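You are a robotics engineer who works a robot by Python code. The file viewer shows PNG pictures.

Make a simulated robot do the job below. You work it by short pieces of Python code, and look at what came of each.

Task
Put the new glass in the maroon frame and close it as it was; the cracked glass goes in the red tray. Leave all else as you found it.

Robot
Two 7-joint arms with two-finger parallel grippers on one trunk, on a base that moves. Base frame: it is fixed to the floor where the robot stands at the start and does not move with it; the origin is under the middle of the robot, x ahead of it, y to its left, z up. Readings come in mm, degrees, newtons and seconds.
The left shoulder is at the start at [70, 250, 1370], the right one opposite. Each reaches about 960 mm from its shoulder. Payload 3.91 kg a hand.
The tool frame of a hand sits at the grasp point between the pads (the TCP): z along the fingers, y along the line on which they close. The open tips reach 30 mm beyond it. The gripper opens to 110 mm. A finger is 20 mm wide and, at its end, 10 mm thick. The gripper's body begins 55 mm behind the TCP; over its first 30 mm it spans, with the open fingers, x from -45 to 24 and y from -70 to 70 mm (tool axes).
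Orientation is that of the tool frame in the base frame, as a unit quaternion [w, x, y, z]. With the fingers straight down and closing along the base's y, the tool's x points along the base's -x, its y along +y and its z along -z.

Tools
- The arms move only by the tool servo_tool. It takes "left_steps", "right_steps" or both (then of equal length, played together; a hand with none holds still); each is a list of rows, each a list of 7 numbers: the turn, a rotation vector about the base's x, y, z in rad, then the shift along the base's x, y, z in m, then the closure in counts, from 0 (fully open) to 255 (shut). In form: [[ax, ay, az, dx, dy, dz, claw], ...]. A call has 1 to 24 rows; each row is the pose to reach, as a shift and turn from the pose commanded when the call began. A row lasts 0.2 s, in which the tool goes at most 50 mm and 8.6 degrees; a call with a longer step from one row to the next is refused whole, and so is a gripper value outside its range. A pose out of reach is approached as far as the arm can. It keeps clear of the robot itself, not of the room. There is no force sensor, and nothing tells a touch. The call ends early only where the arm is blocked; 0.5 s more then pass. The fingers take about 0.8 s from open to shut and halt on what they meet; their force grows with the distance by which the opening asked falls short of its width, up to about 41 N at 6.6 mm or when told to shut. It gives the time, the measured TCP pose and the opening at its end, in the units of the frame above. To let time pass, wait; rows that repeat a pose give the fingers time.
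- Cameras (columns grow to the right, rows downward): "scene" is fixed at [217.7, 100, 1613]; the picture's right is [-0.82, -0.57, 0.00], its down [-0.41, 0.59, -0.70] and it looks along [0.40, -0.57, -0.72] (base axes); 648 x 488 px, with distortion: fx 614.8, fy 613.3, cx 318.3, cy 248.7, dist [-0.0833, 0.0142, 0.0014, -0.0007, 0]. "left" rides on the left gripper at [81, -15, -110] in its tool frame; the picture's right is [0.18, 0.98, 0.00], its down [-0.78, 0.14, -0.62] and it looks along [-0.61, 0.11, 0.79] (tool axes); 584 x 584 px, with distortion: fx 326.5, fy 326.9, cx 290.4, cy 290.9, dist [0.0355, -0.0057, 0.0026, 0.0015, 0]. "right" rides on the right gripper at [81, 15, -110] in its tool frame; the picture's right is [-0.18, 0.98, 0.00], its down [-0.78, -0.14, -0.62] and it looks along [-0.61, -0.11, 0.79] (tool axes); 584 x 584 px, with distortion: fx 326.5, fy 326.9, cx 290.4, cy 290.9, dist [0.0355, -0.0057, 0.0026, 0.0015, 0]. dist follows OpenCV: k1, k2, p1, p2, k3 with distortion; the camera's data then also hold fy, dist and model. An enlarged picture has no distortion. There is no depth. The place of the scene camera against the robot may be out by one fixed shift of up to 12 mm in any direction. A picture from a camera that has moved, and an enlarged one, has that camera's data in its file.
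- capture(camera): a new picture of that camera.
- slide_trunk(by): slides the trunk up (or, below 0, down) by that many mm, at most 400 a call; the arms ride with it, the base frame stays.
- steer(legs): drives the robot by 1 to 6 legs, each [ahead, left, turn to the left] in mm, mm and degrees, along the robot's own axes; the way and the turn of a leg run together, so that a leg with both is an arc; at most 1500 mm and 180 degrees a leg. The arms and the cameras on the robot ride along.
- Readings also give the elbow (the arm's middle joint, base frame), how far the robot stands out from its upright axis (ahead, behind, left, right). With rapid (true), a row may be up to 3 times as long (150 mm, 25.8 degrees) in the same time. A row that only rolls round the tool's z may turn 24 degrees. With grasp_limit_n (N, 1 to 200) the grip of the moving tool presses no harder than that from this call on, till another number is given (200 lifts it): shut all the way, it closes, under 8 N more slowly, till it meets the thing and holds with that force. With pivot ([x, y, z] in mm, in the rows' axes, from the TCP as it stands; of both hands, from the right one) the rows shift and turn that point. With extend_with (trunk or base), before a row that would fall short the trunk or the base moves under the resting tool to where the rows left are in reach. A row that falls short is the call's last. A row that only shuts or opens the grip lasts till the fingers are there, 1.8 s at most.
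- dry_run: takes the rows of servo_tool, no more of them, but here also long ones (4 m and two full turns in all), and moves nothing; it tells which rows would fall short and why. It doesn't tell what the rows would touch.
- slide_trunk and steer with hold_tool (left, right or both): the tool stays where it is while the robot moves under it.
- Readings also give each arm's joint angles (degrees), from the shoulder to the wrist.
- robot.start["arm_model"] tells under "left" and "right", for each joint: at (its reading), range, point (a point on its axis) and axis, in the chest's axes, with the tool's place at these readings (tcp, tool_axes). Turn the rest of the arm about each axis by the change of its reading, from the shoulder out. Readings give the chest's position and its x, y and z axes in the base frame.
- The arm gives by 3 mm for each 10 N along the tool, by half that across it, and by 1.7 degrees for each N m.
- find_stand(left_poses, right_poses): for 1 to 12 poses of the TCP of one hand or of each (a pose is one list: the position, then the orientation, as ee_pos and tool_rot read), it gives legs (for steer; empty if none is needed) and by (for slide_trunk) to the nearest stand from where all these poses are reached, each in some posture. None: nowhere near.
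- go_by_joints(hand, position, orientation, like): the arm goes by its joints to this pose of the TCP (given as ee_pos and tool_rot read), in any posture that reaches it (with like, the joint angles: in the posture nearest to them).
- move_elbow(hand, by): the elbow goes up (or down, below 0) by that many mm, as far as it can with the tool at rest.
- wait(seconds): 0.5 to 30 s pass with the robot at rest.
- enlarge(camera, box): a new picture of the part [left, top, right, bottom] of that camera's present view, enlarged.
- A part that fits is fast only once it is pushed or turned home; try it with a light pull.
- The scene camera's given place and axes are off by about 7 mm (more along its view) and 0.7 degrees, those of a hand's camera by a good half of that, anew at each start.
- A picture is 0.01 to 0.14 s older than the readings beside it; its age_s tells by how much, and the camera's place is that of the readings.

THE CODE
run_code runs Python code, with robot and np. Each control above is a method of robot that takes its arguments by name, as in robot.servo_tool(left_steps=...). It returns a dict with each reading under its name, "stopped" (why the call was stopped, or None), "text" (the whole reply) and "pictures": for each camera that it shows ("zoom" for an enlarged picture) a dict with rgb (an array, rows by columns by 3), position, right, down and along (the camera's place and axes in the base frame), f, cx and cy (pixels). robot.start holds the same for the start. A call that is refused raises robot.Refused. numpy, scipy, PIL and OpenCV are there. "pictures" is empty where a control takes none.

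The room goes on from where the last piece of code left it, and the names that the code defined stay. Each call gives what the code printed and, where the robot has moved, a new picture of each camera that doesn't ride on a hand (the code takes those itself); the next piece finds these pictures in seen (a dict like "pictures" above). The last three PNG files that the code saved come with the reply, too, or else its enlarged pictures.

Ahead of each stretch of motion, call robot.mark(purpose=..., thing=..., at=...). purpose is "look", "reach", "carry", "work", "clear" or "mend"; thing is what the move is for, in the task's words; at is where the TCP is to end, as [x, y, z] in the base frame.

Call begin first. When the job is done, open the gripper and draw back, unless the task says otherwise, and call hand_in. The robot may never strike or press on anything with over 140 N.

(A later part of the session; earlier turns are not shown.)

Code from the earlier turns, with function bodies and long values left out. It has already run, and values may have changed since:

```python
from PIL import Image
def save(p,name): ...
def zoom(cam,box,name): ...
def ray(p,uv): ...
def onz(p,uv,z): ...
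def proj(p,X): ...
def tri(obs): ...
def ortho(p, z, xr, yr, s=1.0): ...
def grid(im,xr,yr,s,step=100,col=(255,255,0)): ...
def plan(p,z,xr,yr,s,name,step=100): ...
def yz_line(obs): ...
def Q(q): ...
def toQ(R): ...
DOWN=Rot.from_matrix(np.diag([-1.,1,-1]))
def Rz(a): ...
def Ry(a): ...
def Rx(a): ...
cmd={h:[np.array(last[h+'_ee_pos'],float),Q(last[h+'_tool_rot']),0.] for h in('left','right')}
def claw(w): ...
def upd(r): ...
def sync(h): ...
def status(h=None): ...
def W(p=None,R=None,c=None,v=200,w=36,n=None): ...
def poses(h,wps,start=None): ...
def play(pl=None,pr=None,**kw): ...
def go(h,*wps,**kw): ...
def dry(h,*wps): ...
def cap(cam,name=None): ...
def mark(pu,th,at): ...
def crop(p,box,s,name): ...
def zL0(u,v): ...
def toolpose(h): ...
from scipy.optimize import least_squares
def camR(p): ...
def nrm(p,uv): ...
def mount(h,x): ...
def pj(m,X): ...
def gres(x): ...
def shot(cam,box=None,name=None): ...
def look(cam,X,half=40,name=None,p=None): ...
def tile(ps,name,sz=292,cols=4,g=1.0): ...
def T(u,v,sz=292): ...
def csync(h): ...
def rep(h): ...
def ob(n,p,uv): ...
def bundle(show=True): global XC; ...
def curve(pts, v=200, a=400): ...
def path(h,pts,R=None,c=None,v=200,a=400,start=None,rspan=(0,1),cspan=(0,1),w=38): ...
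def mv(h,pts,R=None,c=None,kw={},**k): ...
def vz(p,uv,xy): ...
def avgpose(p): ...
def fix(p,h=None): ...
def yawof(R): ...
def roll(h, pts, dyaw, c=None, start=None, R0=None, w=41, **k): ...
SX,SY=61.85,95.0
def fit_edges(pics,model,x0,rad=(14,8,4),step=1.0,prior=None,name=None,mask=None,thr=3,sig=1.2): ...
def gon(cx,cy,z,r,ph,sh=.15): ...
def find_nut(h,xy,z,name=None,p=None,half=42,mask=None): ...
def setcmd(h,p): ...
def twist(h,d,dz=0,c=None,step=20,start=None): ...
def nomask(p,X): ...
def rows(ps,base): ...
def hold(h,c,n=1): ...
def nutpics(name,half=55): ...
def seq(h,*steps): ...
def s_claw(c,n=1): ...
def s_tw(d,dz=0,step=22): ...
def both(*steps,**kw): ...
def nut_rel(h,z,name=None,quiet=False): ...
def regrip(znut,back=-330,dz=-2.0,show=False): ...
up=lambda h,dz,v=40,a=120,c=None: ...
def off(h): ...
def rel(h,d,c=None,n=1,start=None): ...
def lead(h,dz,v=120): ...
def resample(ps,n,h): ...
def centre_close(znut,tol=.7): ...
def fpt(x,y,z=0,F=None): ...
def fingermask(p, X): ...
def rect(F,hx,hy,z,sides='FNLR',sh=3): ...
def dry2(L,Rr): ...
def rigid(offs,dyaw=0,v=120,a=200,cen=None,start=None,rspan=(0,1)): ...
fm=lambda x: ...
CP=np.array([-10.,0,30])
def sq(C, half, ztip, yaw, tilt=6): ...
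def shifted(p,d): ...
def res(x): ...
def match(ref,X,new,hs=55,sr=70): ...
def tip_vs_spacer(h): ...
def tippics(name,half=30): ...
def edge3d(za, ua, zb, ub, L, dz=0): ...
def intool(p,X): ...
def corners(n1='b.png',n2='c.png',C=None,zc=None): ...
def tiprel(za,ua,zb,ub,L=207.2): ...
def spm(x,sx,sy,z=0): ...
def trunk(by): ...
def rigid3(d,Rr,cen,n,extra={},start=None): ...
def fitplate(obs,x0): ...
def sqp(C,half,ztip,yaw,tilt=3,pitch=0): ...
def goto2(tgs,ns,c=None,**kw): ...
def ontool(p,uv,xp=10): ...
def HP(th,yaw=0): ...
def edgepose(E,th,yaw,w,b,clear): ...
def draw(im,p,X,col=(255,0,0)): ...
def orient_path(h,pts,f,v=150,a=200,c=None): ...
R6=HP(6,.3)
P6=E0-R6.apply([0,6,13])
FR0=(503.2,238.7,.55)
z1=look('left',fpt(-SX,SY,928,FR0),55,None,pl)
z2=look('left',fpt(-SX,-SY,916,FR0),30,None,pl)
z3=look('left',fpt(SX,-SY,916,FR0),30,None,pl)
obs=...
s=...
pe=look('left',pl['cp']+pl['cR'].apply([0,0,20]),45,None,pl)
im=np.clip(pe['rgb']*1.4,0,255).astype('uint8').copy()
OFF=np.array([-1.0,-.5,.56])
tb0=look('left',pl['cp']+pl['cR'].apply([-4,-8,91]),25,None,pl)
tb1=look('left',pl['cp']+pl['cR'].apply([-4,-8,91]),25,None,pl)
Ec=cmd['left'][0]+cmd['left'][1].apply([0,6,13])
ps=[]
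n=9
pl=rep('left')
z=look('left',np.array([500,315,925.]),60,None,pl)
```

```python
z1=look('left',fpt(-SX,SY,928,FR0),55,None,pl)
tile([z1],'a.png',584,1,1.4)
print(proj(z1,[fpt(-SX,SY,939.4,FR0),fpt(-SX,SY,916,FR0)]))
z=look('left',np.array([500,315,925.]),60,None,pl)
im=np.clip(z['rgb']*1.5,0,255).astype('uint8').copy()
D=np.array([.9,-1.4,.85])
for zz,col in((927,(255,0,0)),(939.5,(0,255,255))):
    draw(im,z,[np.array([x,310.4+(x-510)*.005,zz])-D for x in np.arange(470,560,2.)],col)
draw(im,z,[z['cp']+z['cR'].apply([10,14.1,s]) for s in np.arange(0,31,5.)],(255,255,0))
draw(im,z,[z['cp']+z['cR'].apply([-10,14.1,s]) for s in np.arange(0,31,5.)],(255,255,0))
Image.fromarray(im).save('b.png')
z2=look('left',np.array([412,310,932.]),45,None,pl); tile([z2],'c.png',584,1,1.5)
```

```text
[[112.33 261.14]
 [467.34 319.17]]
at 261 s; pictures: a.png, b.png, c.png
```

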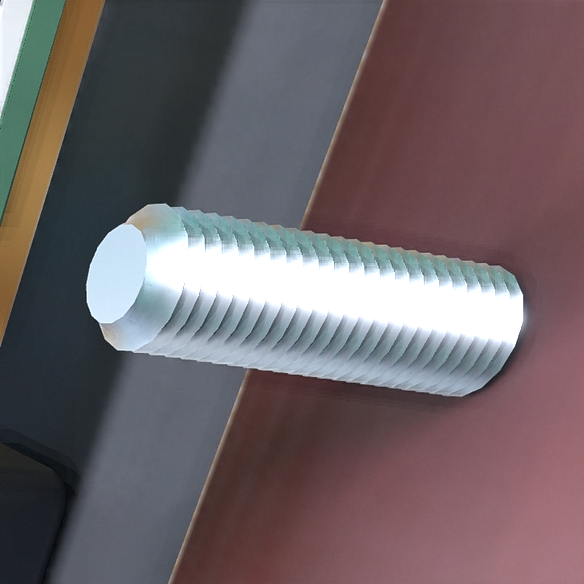

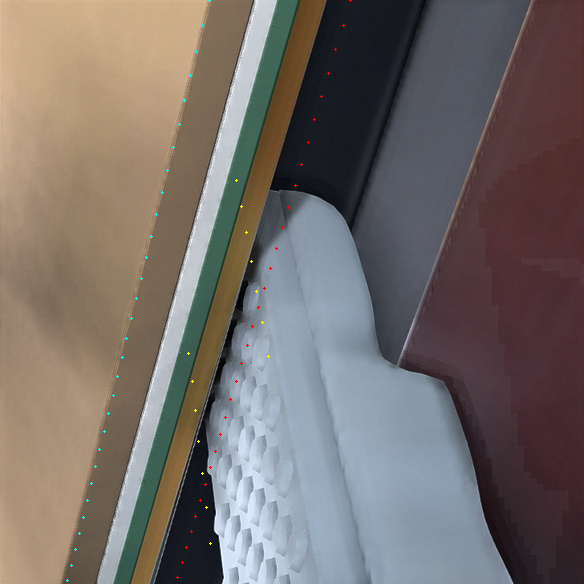

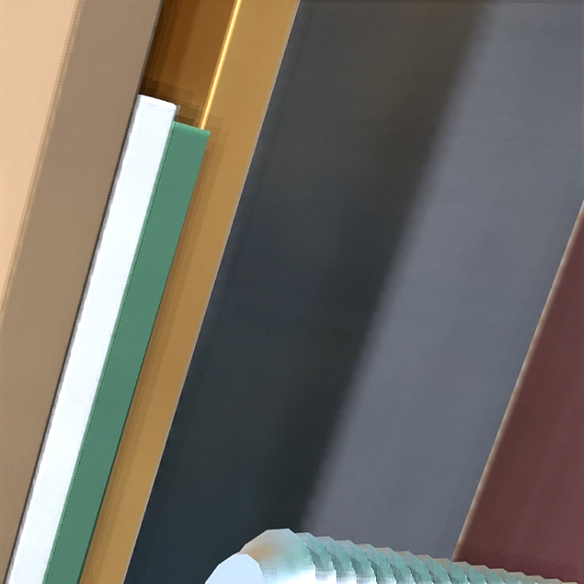

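```python
def sqx(C,hn,hf,ztip,yaw,tilt=0):
    out={}
    for h,s,R,hh in(('left',-1,Ry(-tilt)*DOWN,hn),('right',1,Ry(tilt)*Rz(180)*DOWN,hf)):
        R=Rz(yaw)*R; pt=np.r_[C[:2],ztip]+Rz(yaw).apply([s*hh,0,0]); out[h]=(pt-R.apply(CP),R)
    return out
T=sqx((503.2,231.5),131,142,920.5,.55,0); T2=sqx((503.2,231.5),103.6,103.6,920.5,.55,0)
print(T)
print(robot.start['arm_model']['left'])
p0,R0,_=cmd['left']
dry('left',W(p0+R0.apply([0,0,-30])),W([450,330,1010],HP(60)),W(T['left'][0]+[0,0,50],T['left'][1]),W(T['left'][0]),W(T2['left'][0]))
dry('right',W([600,80,1030],Rz(135)*DOWN),W(T['right'][0]+[0,0,50],T['right'][1]),W(T['right'][0]),W(T2['right'][0]))
print(robot.find_stand(left_poses=[list(t['left'][0])+list(np.roll(t['left'][1].as_quat(),1)) for t in (T,T2)],right_poses=[list(t['right'][0])+list(np.roll(t['right'][1].as_quat(),1)) for t in (T,T2)])['text'])
```

```text
{'left': (array([362.21, 230.15, 950.5 ]), Rotation.from_matrix(array([[-1.  , -0.01,  0.  ],
                            [-0.01,  1.  ,  0.  ],
                            [-0.  ,  0.  , -1.  ]]))), 'right': (array([655.19, 232.96, 950.5 ]), Rotation.from_matrix(array([[ 1.  ,  0.01, -0.  ],
                            [ 0.01, -1.  ,  0.  ],
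                            [ 0.  , -0.  , -1.  ]])))}
{'at': [51.46, 7.9, -55.41, 95.38, 49.98, -115.37, 65.93], 'range': [[-66.0, 170.0], [-23.0, 147.0], [-147.0, 147.0], [2.0, 144.0], [-164.0, 164.0], [-115.0, 115.0], [-172.0, 172.0]], 'point': [[65.7, 176.8, 0.2], [65.7, 252.4, 0.1], [158.9, 268.7, -73.7], [385.2, 290.6, -238.3], [444.9, 194.2, -198.7], [537.0, -13.1, -89.9], [537.3, -13.2, -144.9]], 'axis': [[0.0, -1.0, 0.0017], [0.6205, 0.0014, 0.7842], [-0.7767, -0.1363, 0.6149], [-0.4497, -0.5635, -0.693], [-0.3662, 0.824, -0.4325], [-0.9131, -0.4078, -0.0038], [-0.0052, 0.0024, 1.0]], 'slides': [False, False, False, False, False, False, False], 'tcp': [538.0, -13.5, -279.9], 'tool_axes': [[-1.0, 0.0001, -0.0052], [0.0001, 1.0, -0.0024], [0.0052, -0.0024, -1.0]]}
every row is in reach
every row is in reach
legs: [[0.0, 75.0, 0.0]]
by: 0.0
at 261 s; pictures: scene
```

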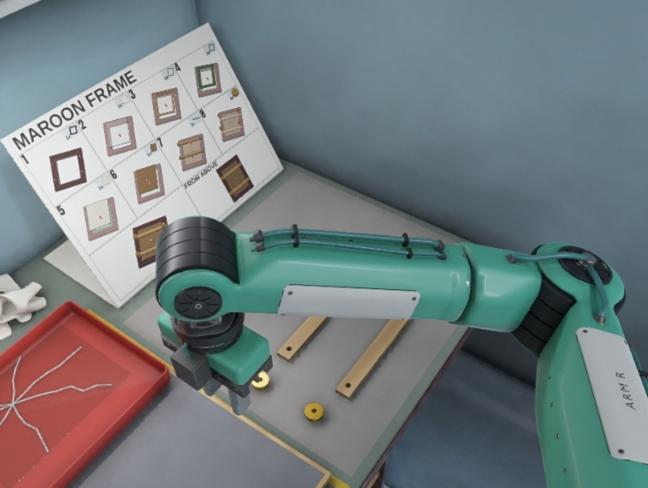

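```python
p0,R0,c0=cmd['left']
pe=p0+R0.apply([0,-1.0,-34])
mark('clear','new glass',pe+[0,0,165])
r=mv('left',[p0+R0.apply([0,0,-16]),pe],R0,c0,v=35,a=60)
pl=rep('left')
Image.fromarray(np.clip(pl['rgb']*1.4,0,255).astype('uint8')).save('a.png')
```

```text
left cam [509.17 348.64 958.57] cam-cmd [-1.34  1.41 -0.45] read-cmd [-2.31  1.46 -0.72] rot [-0.61 -0.17  0.22] w 28.2 j [27.4, 40.6, -34.2, 111.6, 100.8, -61.8, 36.6] t 262.7
at 263 s; pictures: scene, a.png
```

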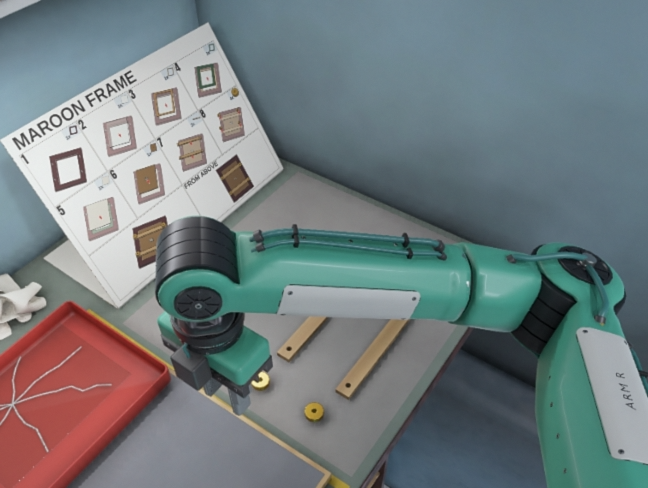

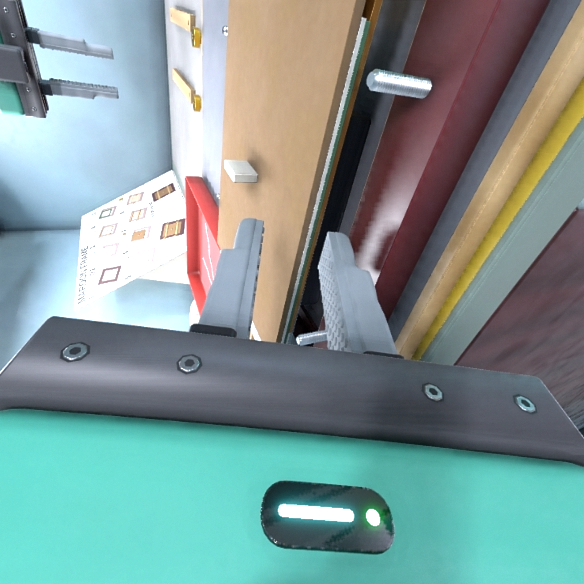

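```python
r=robot.slide_trunk(by=165,hold_tool='right'); upd(r); print(r['stopped'])
cmd['left'][0]=cmd['left'][0]+[0,0,165]
pl=rep('left'); pr=rep('right'); status()
Image.fromarray(np.clip(pl['rgb']*1.3,0,255).astype('uint8')).save('a.png')
```

```text
None
left cam [ 509.81  348.27 1124.11] cam-cmd [-0.69  1.03  0.09] read-cmd [-0.71  0.96  0.28] rot [-0.61 -0.25  0.24] w 28.2 j [27.8, 41.1, -34.8, 111.6, 101.2, -61.3, 36.6] t 265.8
right cam [ 520.49 -120.02 1039.3 ] cam-cmd [ 0.98  1.33 -1.12] read-cmd [-0.11  1.35 -1.52] rot [ 0.03 -0.01 -0.06] w 31.7 j [50.3, 63.1, -61.9, 108.9, 71.2, -87.6, -48.2] t 265.8
left pos [509.8, 348.2, 1124.3] err [-0.71  0.96  0.28] roterr [-0.59 -0.26  0.14] w 28.2 j [27.8, 41.1, -34.8, 111.6, 101.2, -61.3, 36.6] elb [229.7, 749.3, 1102.8]
right pos [519.4, -120.0, 1038.9] err [-0.11  1.35 -1.52] roterr [-0.   -0.03  0.  ] w 31.7 j [50.3, 63.1, -61.9, 108.9, 71.2, -87.6, -48.2] elb [227.5, -352.4, 1252.9]
t 265.8 stopped None out [576.0, 290.0, 590.0, 681.0] chest [4.3, 246.2, 1370.1]
at 266 s; pictures: scene, a.png
```

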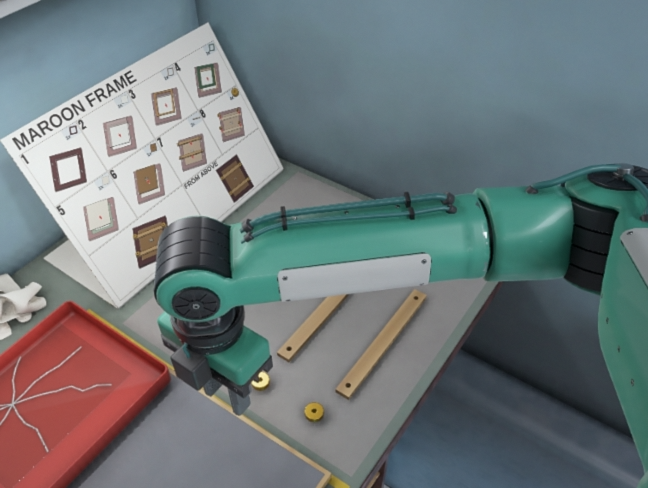

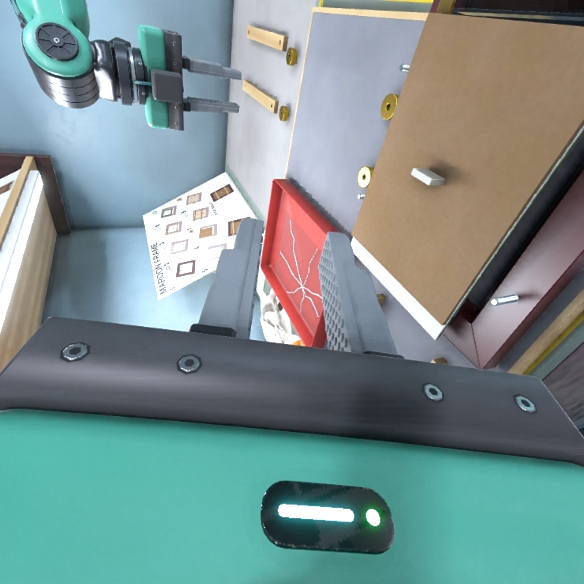

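```python
for uv,zz in(((438,361),910),((381,298),905),((352,249),934),((437,338),934),((356,237),939.5),((444,328),939.5),((429,13),939.5)):
    print(uv,onz(pl,uv,zz))
plan(pl,936,(340,720),(100,380),2.5,'a.png',20)
T=sqx((503.2,231.5),132,143,920.5,.55,0)
PL=path('left',[np.array([420,290,1075.]),T['left'][0]+[0,0,45]],T['left'][1],claw(90),v=160,a=200,rspan=(0,.9))
PR=path('right',[np.array([640,60,1045.]),T['right'][0]+[0,-10,62],T['right'][0]+[0,0,45]],T['right'][1],claw(90),v=190,a=250,rspan=(0,.85))
print(len(PL),len(PR))
n=max(len(PL),len(PR)); PL=resample(PL,n,'left'); PR=resample(PR,n,'right')
print(robot.dry_run(left_steps=rows(PL,cmd['left']),right_steps=rows(PR,cmd['right']))['text'])
```

```text
(438, 361) [669.96 313.91 910.  ]
(381, 298) [674.54 208.48 905.  ]
(352, 249) [630.54 158.57 934.  ]
(437, 338) [630.79 312.2  934.  ]
(356, 237) [609.31 164.54 939.5 ]
(444, 328) [612.99 315.3  939.5 ]
(429, 13) [404.62 157.56 939.5 ]
12 15
every row is in reach
at 266 s; pictures: scene, a.png
```

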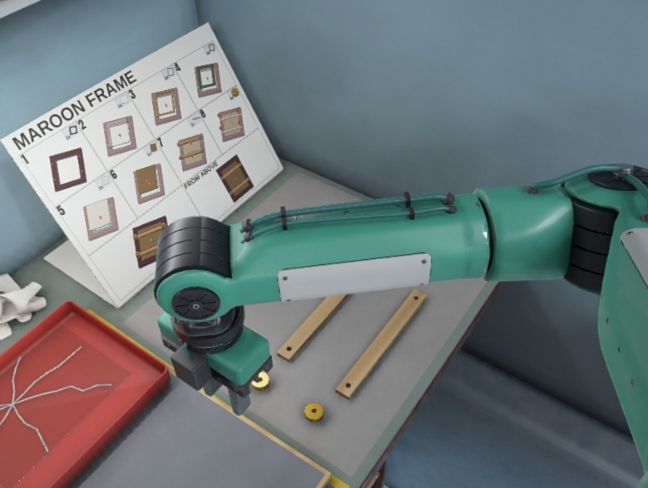

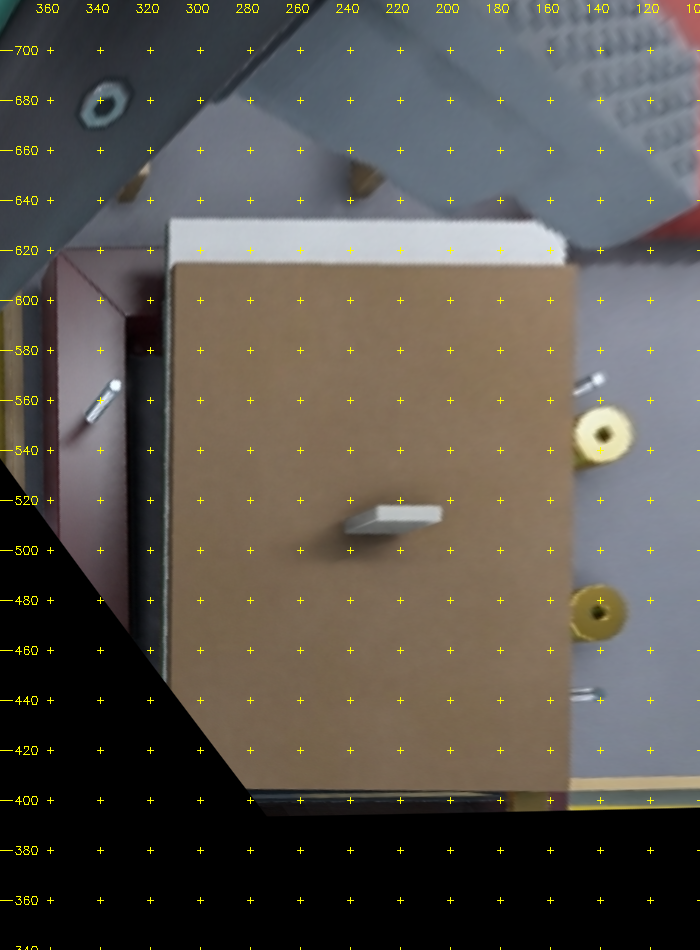

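```python
T=sqx((503.2,232.5),131,139,920.5,.55,0)
PL=path('left',[np.array([420,290,1075.]),T['left'][0]+[0,0,35]],T['left'][1],claw(90),v=160,a=200,rspan=(0,.9))
PR=path('right',[np.array([640,60,1045.]),T['right'][0]+[0,-10,58],T['right'][0]+[0,0,35]],T['right'][1],claw(90),v=190,a=250,rspan=(0,.85))
n=max(len(PL),len(PR)); PL=resample(PL,n,'left'); PR=resample(PR,n,'right')
mark('reach','new glass, spacer, mat, print and backing',T['left'][0])
play(PL,PR)
pl=rep('left'); pr=rep('right'); status()
Image.fromarray(np.clip(pl['rgb']*1.3,0,255).astype('uint8')).save('a.png')
Image.fromarray(np.clip(pr['rgb']*1.3,0,255).astype('uint8')).save('b.png')
```

```text
left cam [361.9  231.93 985.55] cam-cmd [-0.31  0.78  0.05] read-cmd [-1.71  1.45 -0.8 ] rot [-0.56 -0.02  0.02] w 90.2 j [46.5, 17.3, -80.7, 117.5, 50.0, -102.6, 92.4] t 269.9
right cam [653.13 236.33 983.85] cam-cmd [ 0.94  2.4  -1.65] read-cmd [ 0.31  2.87 -2.6 ] rot [ 0.09  0.26 -0.12] w 89.8 j [64.9, 11.2, -78.5, 69.4, 64.8, -86.9, -124.0] t 269.9
left pos [360.5, 232.6, 984.7] err [-1.71  1.45 -0.8 ] roterr [-0.57 -0.    0.02] w 90.2 j [46.5, 17.3, -80.7, 117.5, 50.0, -102.6, 92.4] elb [352.0, 597.2, 1107.2]
right pos [652.5, 236.8, 982.9] err [ 0.31  2.87 -2.6 ] roterr [ 0.11  0.23 -0.09] w 89.8 j [64.9, 11.2, -78.5, 69.4, 64.8, -86.9, -124.0] elb [432.9, -61.4, 1205.7]
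t 269.9 stopped None out [761.0, 290.0, 417.0, 388.0] chest [5.4, 247.6, 1368.2]
at 270 s; pictures: scene, a.png, b.png
```

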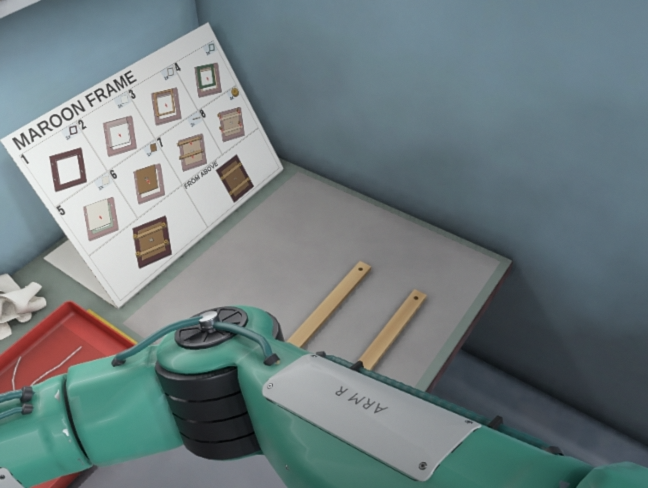

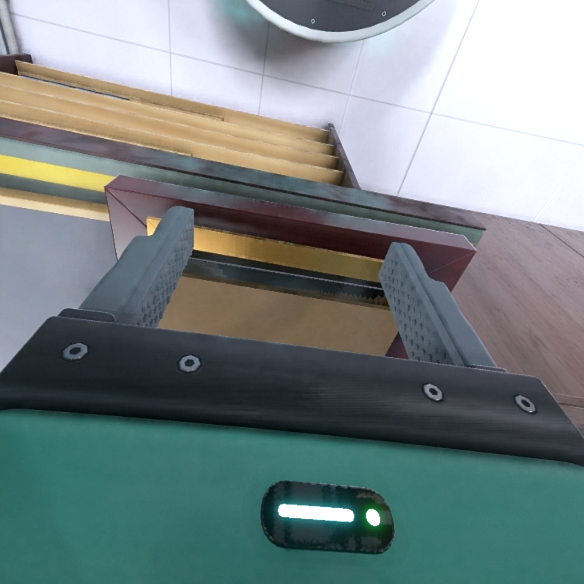

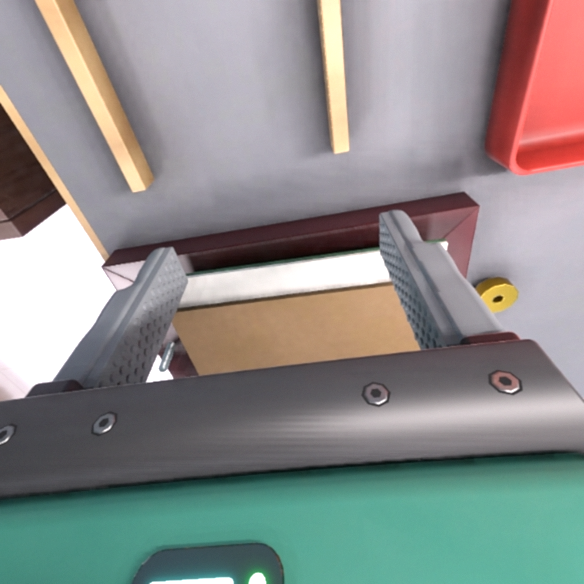

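```python
a=grid(ortho(pl,932,(340,440),(110,370),4),(340,440),(110,370),4,20)
b=grid(ortho(pr,935,(590,690),(110,370),4),(590,690),(110,370),4,20)
Image.fromarray(np.clip(np.vstack([b,a])*1.2,0,255).astype('uint8')).save('a.png')
zs=[look('left',fpt(-134.85,-109.1,916,FR0),25,None,pl),look('left',fpt(-134.85,109.1,916,FR0),25,None,pl),look('right',fpt(134.85,109.1,916,FR0),25,None,pr),look('right',fpt(134.85,-109.1,916,FR0),25,None,pr)]
cs=[(-1,-1),(-1,1),(1,1),(1,-1)]
for z,(sx,sy) in zip(zs,cs):
    z['rgb']=np.clip(z['rgb']*1.5,0,255).astype('uint8').copy()
    for a_,b_ in rect(FR0,134.85,109.1,916,sh=0): 
        X=np.linspace(a_,b_,200); X=X[np.linalg.norm(X-fpt(sx*134.85,sy*109.1,916,FR0),axis=1)<25]
        if len(X): draw(z['rgb'],z,X,(0,255,255))
tile(zs,'b.png',584,2)
```

```text
at 270 s; pictures: a.png, b.png
```

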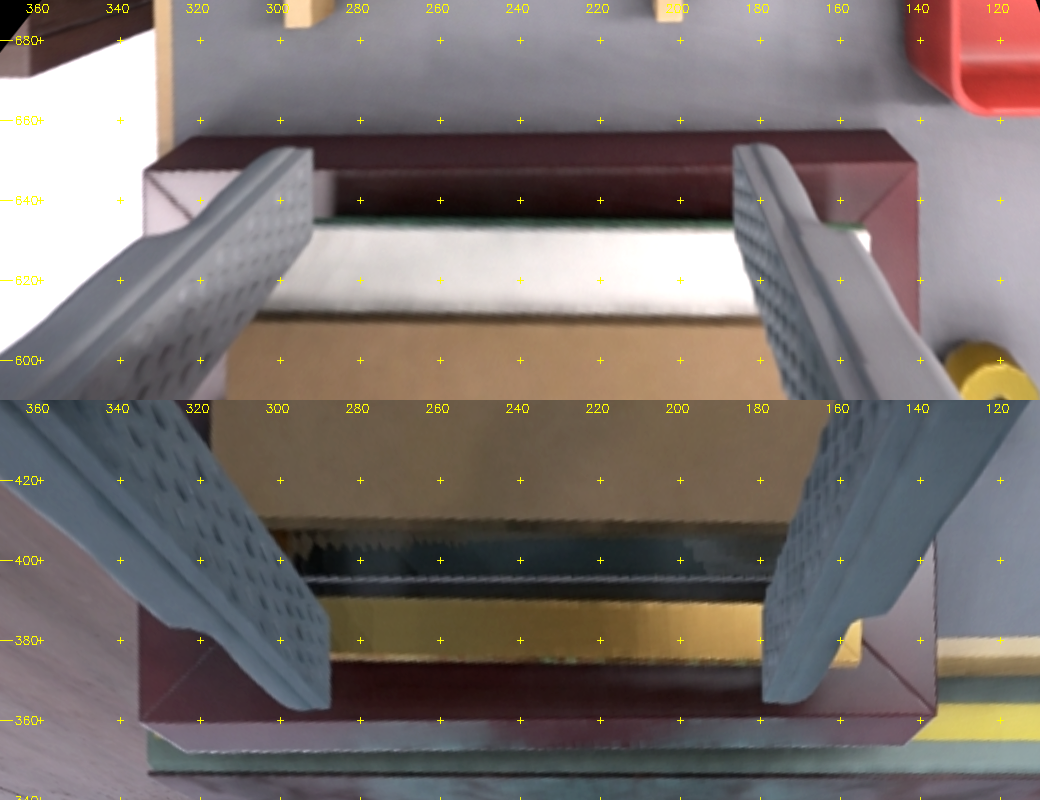

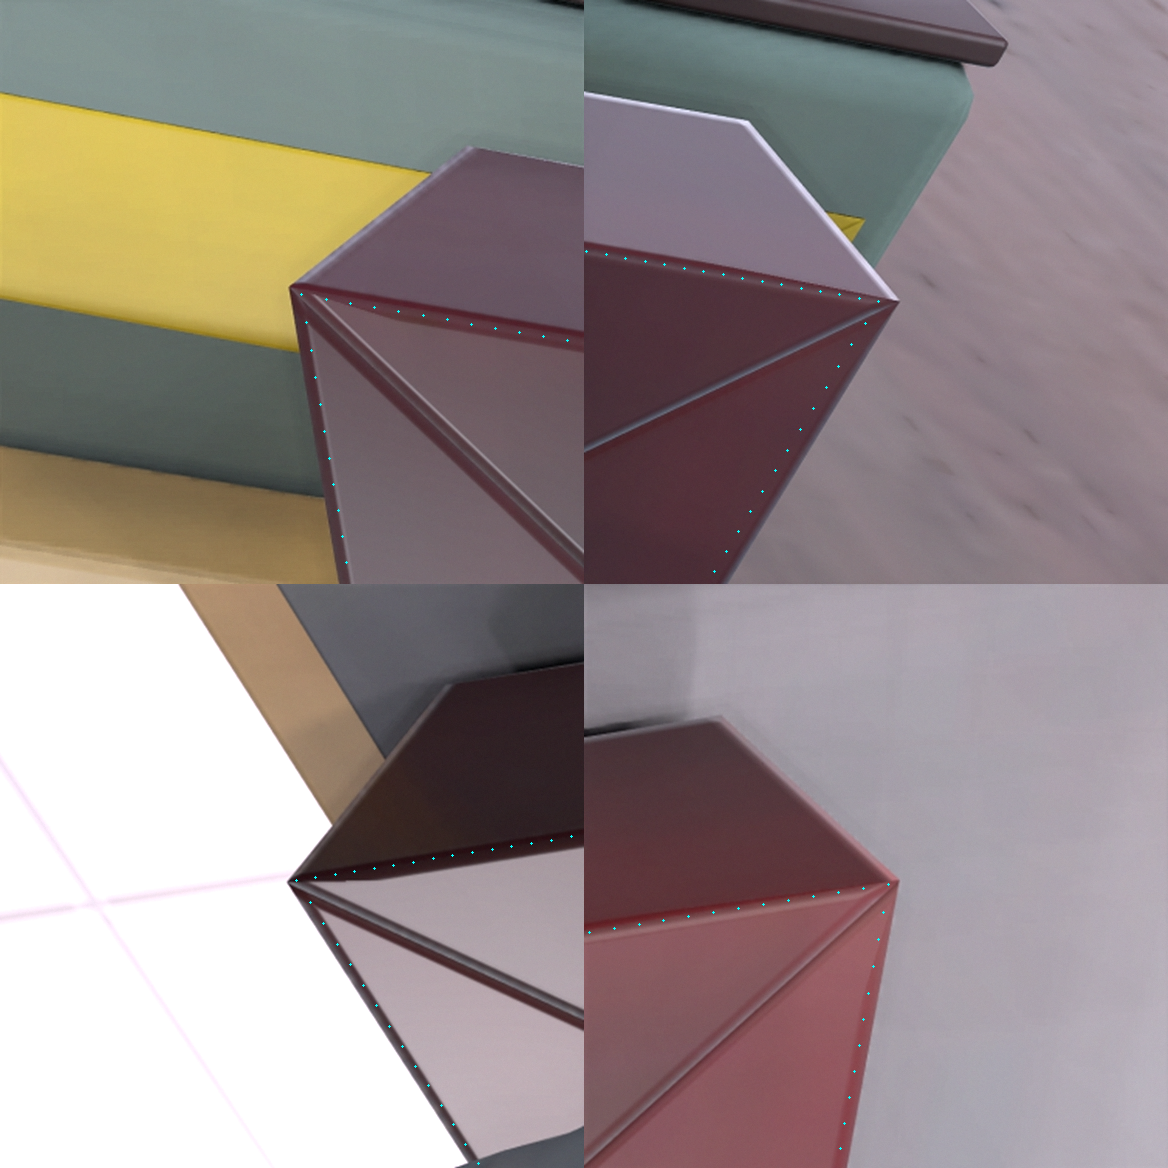

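```python
OF={'left':np.array([-.3,.8,.05]),'right':np.array([.9,2.4,-1.65])}
def sq2(hn,hf,z=920.5,C=(503.2,232.5),yaw=.55):
    T=sqx(C,hn,hf,z,yaw,0); return {h:(T[h][0]-OF[h],T[h][1]) for h in T}
A=sq2(135,138,940); B=sq2(135,138); Cq=sq2(106.6,106.6)
mark('work','new glass, spacer, mat, print and backing',Cq['left'][0])
goto2([A,B,sq2(128,131),Cq],[2,3,2,9])
pl=rep('left'); pr=rep('right')
Image.fromarray(np.clip(pl['rgb']*1.3,0,255).astype('uint8')).save('a.png')
Image.fromarray(np.clip(pr['rgb']*1.3,0,255).astype('uint8')).save('b.png')
def tips4(name,half=25):
    zs=[]
    for h in('left','right'):
        p=shot(h)
        for s in(-1,1): zs.append(look(h,p['cp']+p['cR'].apply([-10,s*(p['w']/2-4),18]),half,None,p))
    tile(zs,name,584,2,1.5); return zs
zs=tips4('c.png')
```

```text
left cam [385.39 231.06 949.9 ] cam-cmd [-1.51  0.48 -0.55] read-cmd [-2.61  0.62 -0.05] rot [-0.41 -0.14 -0.07] w 90.2 j [45.5, 17.6, -81.5, 111.5, 47.8, -98.1, 87.8] t 273.5
right cam [619.64 233.02 952.57] cam-cmd [0.75 1.8  0.42] read-cmd [0.51 1.98 0.25] rot [ 0.09  0.22 -0.15] w 89.8 j [61.2, 13.6, -79.8, 75.1, 62.3, -85.4, -120.4] t 273.5
at 274 s; pictures: scene, a.png, b.png, c.png
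```

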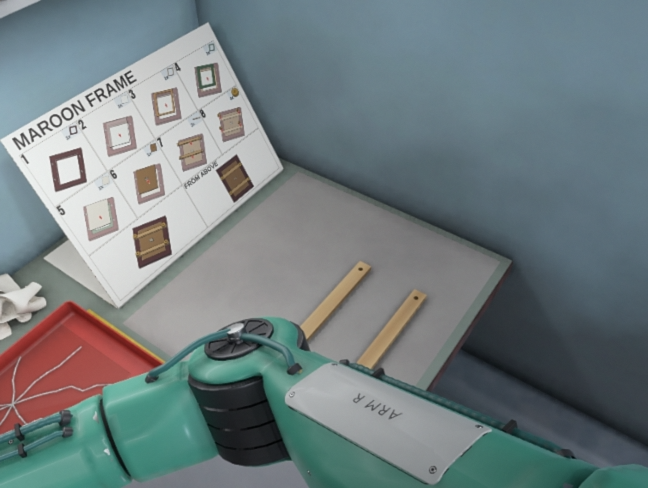

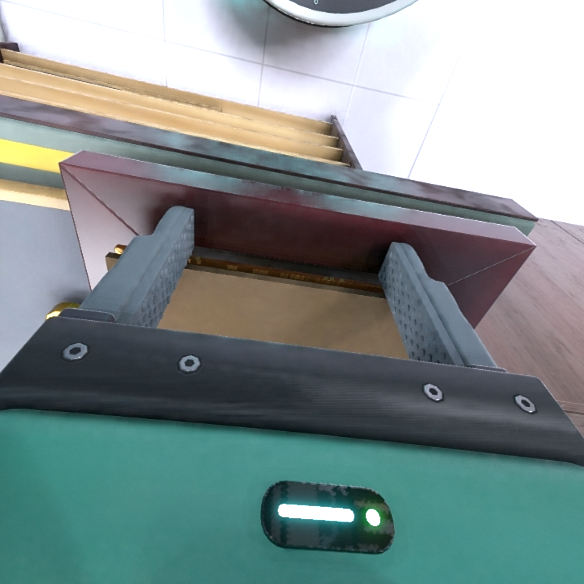

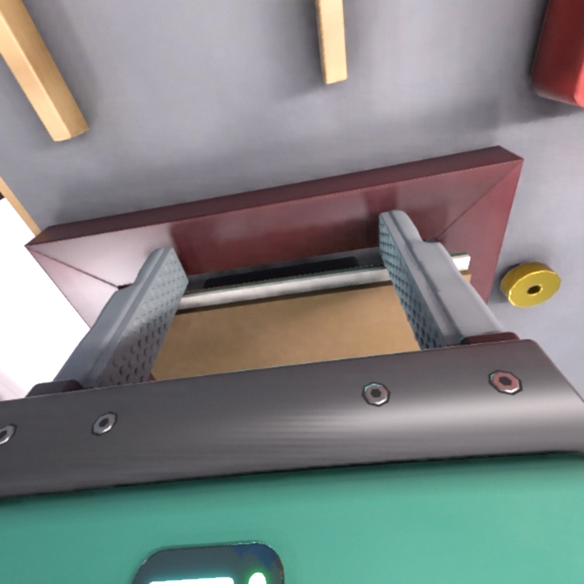

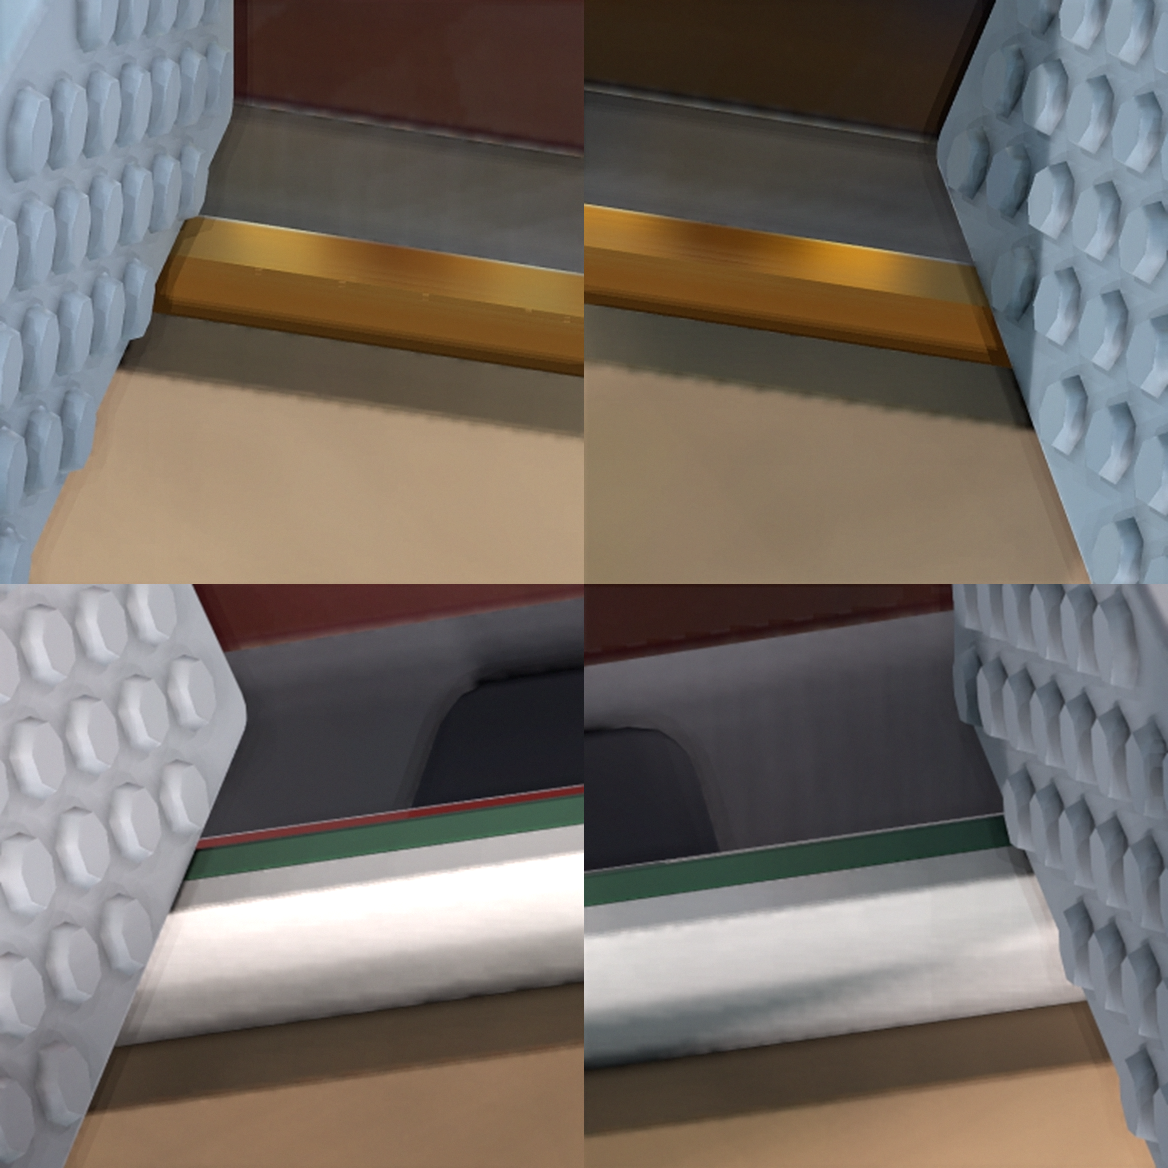

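```python
mark('work','new glass, spacer, mat, print and backing',cmd['left'][0]+[4.4,0,0])
play(rel('left',[4.4,0,0],n=4),rel('right',[-3.2,0,-.5],n=4))
pl=rep('left'); pr=rep('right')
zs=tips4('c.png')
Image.fromarray(np.clip(pl['rgb']*1.3,0,255).astype('uint8')).save('a.png')
Image.fromarray(np.clip(pr['rgb']*1.3,0,255).astype('uint8')).save('b.png')
```

```text
left cam [388.92 230.01 950.76] cam-cmd [-2.39 -0.57  0.31] read-cmd [-3.41 -0.18 -0.05] rot [-0.36 -0.05 -0.1 ] w 90.3 j [45.7, 17.4, -81.3, 111.0, 48.1, -98.1, 87.4] t 274.7
right cam [616.83 233.32 951.25] cam-cmd [ 1.13  2.1  -0.4 ] read-cmd [ 0.71  1.98 -0.95] rot [ 0.12  0.2  -0.15] w 89.8 j [61.0, 13.7, -79.9, 75.5, 62.1, -85.4, -120.0] t 274.7
at 275 s; pictures: scene, c.png, a.png, b.png
```

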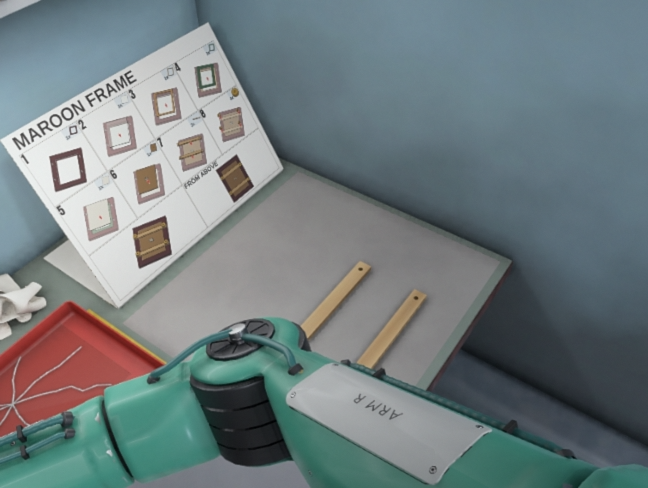

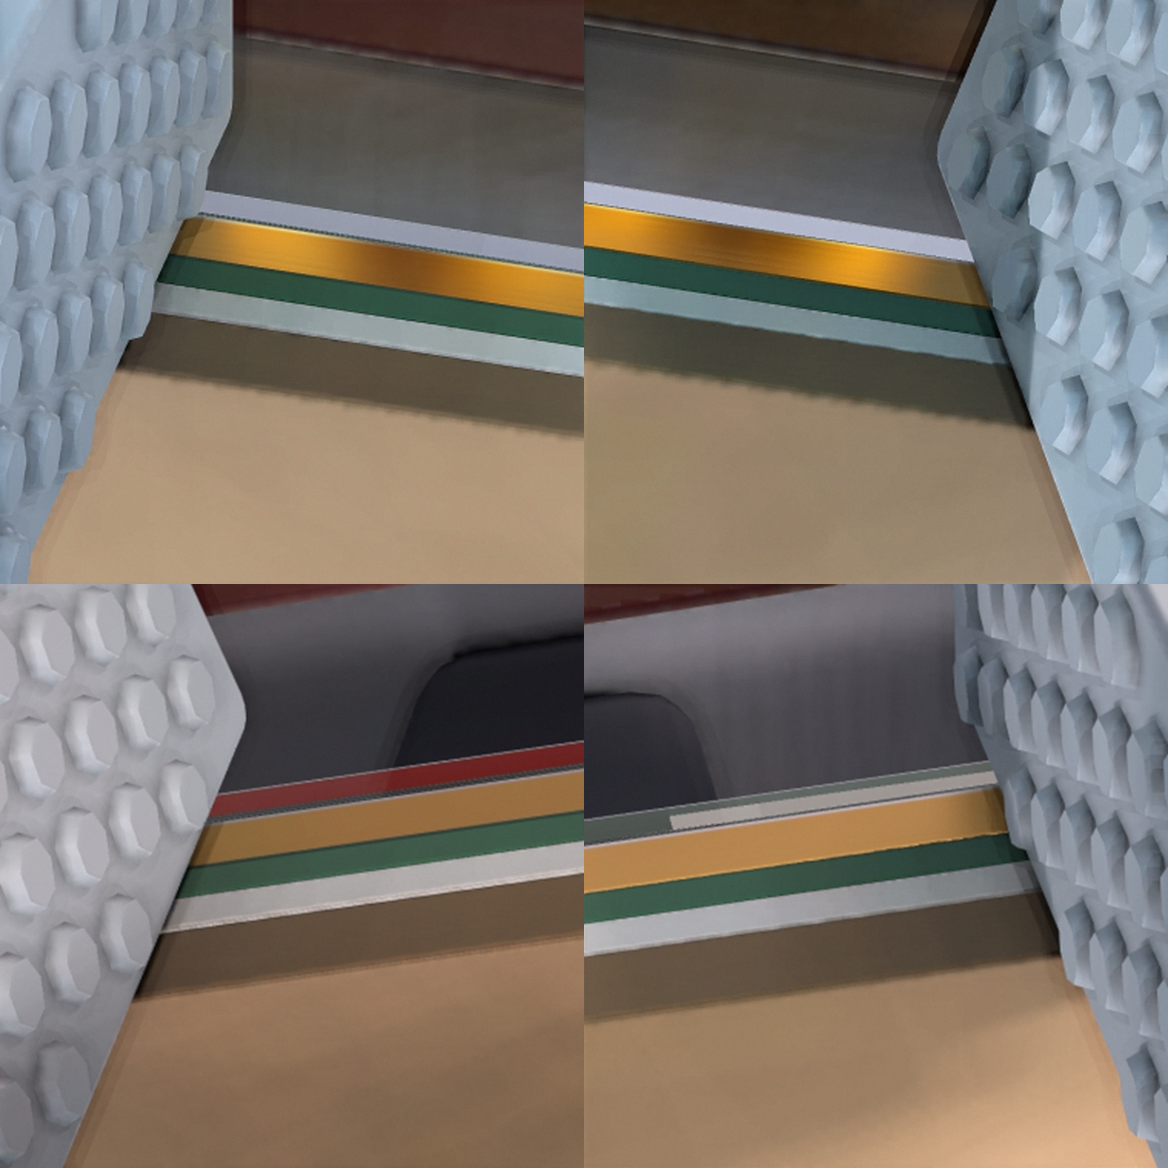

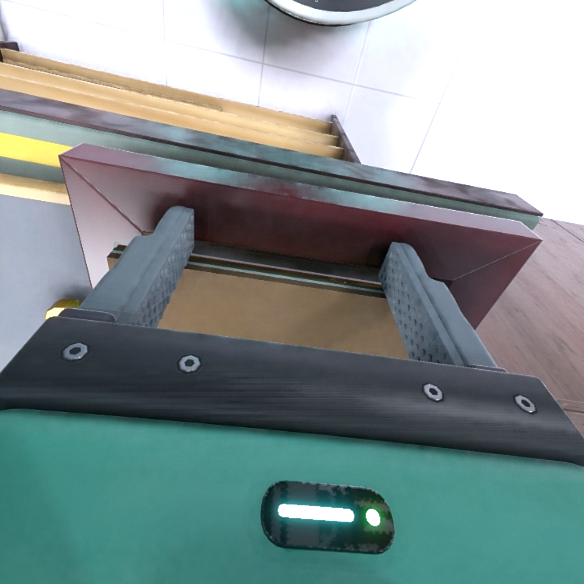

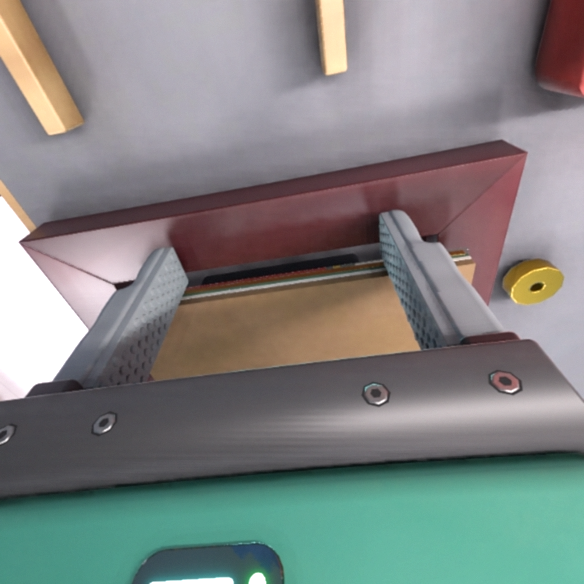

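```python
def toF(X,F=None):
    F=F or FR0; return Rz(-F[2]).apply(np.array(X)-[F[0],F[1],0])
pts=[(zs[0],(400,58),(400,219),(400,406)),(zs[1],(200,41),(200,212),(200,385)),(zs[2],(300,619-584),(400,767-584),(400,961-584)),(zs[3],(200,596-584),(200,789-584),(200,993-584))]
for z,a,b,c in pts:
    print(toF(onz(z,a,916)),toF(onz(z,b,927)),toF(onz(z,c,939.5)))
tile([zs[0],zs[1]],'a.png',584,2,2.2); tile([zs[2],zs[3]],'b.png',584,2,2.2)
```

```text
[-105.31  -48.21  916.  ] [-104.6   -45.97  927.  ] [-104.61  -43.44  939.5 ]
[-105.89   31.81  916.  ] [-104.29   30.36  927.  ] [-104.55   28.02  939.5 ]
[104.61  38.39 916.  ] [103.85  31.73 927.  ] [103.68  28.99 939.5 ]
[105.43 -46.68 916.  ] [103.74 -44.66 927.  ] [103.64 -42.44 939.5 ]
at 275 s; pictures: a.png, b.png
```

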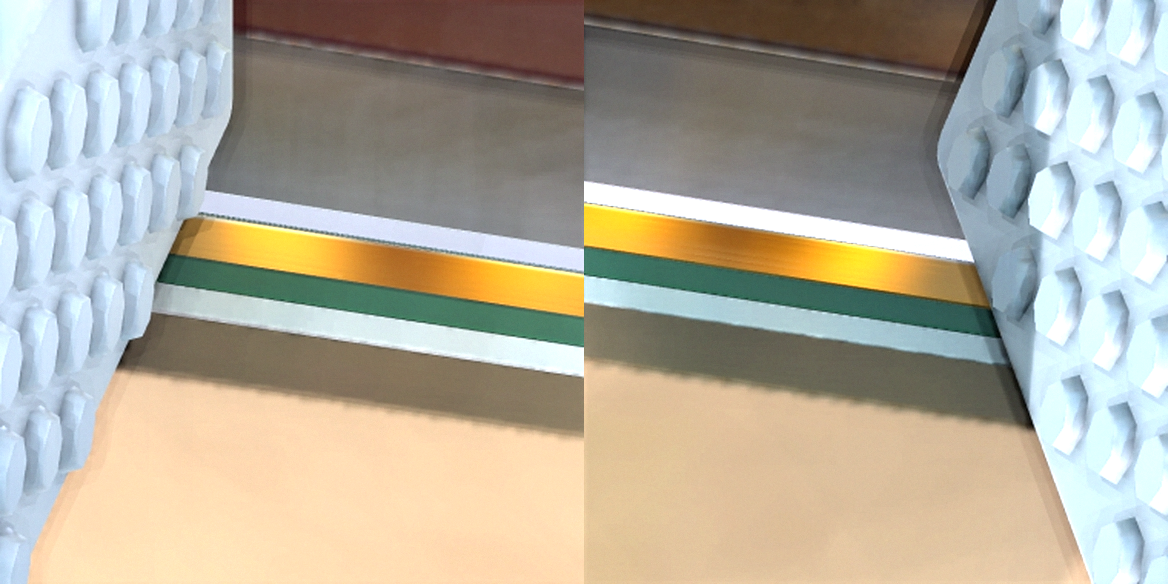

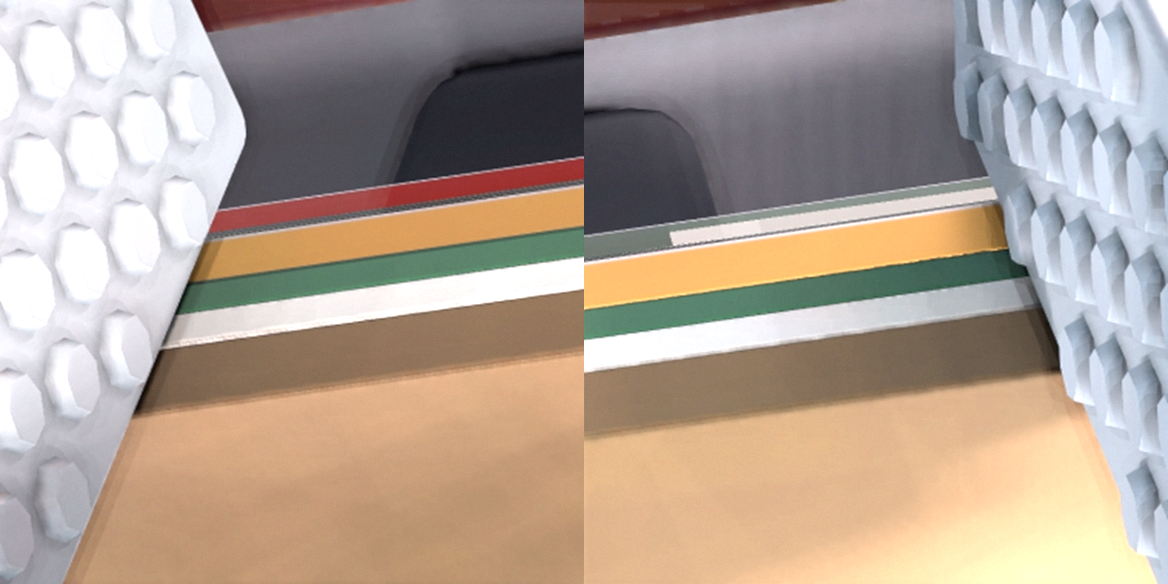

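```python
za=look('left',np.array([400,154,934.]),22,None,pl); zb=look('right',np.array([607.5,155,934.]),22,None,pr)
tile([za,zb],'a.png',584,2,1.6)
print(proj(za,[[400,154,939.5],[400,154,927]]),proj(zb,[[607.5,155,939.5],[607.5,155,927]]))
```

```text
[[223.04 381.8 ]
 [381.74 185.25]] [[381.54 401.59]
 [213.91 187.13]]
at 275 s; pictures: a.png
```

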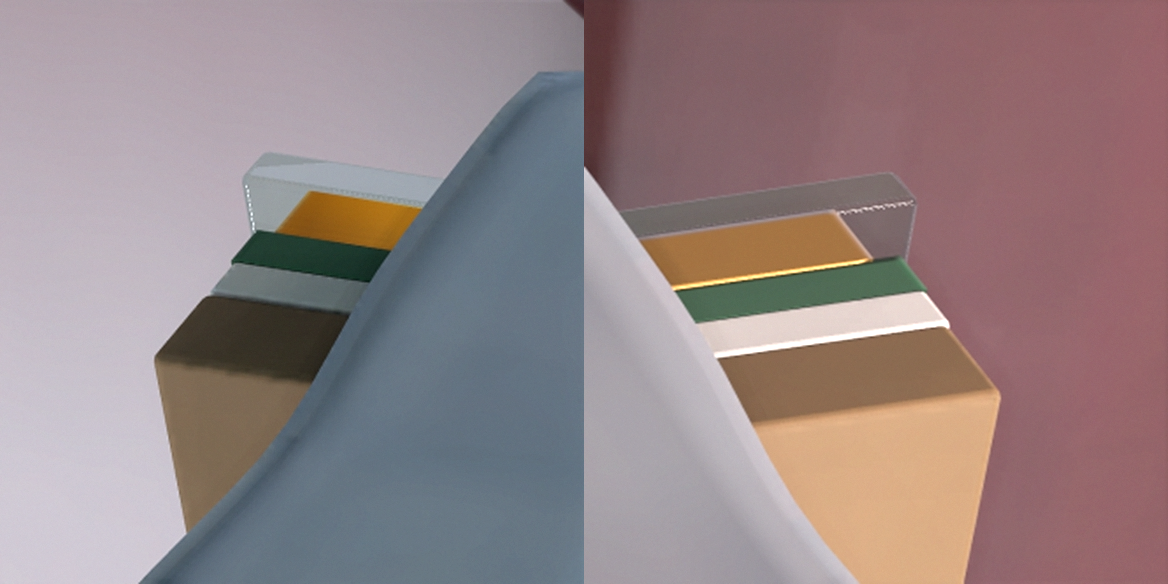

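```python
for z,l in((za,[((245,178),929),((310,191),929),((259,231),932),((155,357),939.5)]),(zb,[((915-584,203),929),((838-584,211),929),((903-584,257),932),((999-584,397),939.5)])):
    print([toF(onz(z,uv,zz)).round(1) for uv,zz in l])
OF={'left':np.array([-1.2,.3,0]),'right':np.array([.9,1.8,-.5])}
def sy2(hl,hr,z=920.5,C=(503.0,238.7),yaw=.55):
    T=sqp(C,{'left':hl,'right':hr},z,yaw,0); return {h:(T[h][0]-OF[h],T[h][1]) for h in T}
B=sy2(84,95)
pL=cmd['left'][0]; pR=cmd['right'][0]
PL=path('left',[pL+[-7,0,1],pL+[-8,2,38],np.array([420,320,992.]),B['left'][0]+[-2,0,38],B['left'][0]+[0,0,24]],B['left'][1],claw(70),v=90,a=120,rspan=(.2,.88),cspan=(.25,.7))
PR=path('right',[pR+[7,0,1],pR+[8,-2,38],np.array([587,150,992.]),B['right'][0]+[2,0,38],B['right'][0]+[0,0,24]],B['right'][1],claw(70),v=90,a=120,rspan=(.2,.88),cspan=(.25,.7))
print(len(PL),len(PR),B)
n=max(len(PL),len(PR)); PL=resample(PL,n,'left'); PR=resample(PR,n,'right')
for a in PL: print(a[0],round((a[1]*DOWN.inv()).as_rotvec(degrees=True)[2],1),round(a[2]))
print(robot.dry_run(left_steps=rows(PL,cmd['left']),right_steps=rows(PR,cmd['right']))['text'])
```

```text
[array([-104.8,  -87.3,  929. ]), array([-104.7,  -85.2,  929. ]), array([-104.8,  -85.6,  932. ]), array([-104.6,  -85.7,  939.5])]
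[array([103.6, -87.5, 929. ]), array([103.7, -85.1, 929. ]), array([103.7, -85.9, 932. ]), array([103.5, -85.7, 939.5])]
18 19 {'left': (array([503.3, 332.4, 950.5]), Rotation.from_matrix(array([[-0.01,  1.  ,  0.  ],
                            [ 1.  ,  0.01,  0.  ],
                            [ 0.  ,  0.  , -1.  ]]))), 'right': (array([503.11, 131.9 , 951.  ]), Rotation.from_matrix(array([[ 0.01, -1.  ,  0.  ],
                            [-1.  , -0.01,  0.  ],
                            [-0.  ,  0.  , -1.  ]])))}
[389.58 230.58 950.7 ] 0.6 46
[385.99 230.72 953.69] 0.6 46
[384.36 231.14 961.66] 0.6 46
[384.11 232.59 973.07] -1.8 46
[387.19 241.08 982.54] -7.8 48
[392.14 253.42 987.52] -14.8 53
[397.65 266.71 989.55] -21.7 59
[403.36 280.09 990.37] -28.7 64
[410.21 292.9  990.82] -35.7 69
[419.01 304.39 991.07] -42.6 75
[429.87 313.94 991.1 ] -49.6 80
[442.51 320.93 990.87] -56.6 86
[456.37 325.2  990.41] -63.5 90
[470.68 327.72 989.64] -70.5 93
[484.46 329.81 988.25] -77.5 93
[495.54 331.45 985.73] -84.2 93
[501.89 332.32 981.06] -89.4 93
[503.05 332.4  976.23] -89.4 93
[503.3 332.4 974.5] -89.4 93
every row is in reach
at 275 s; pictures: scene
```

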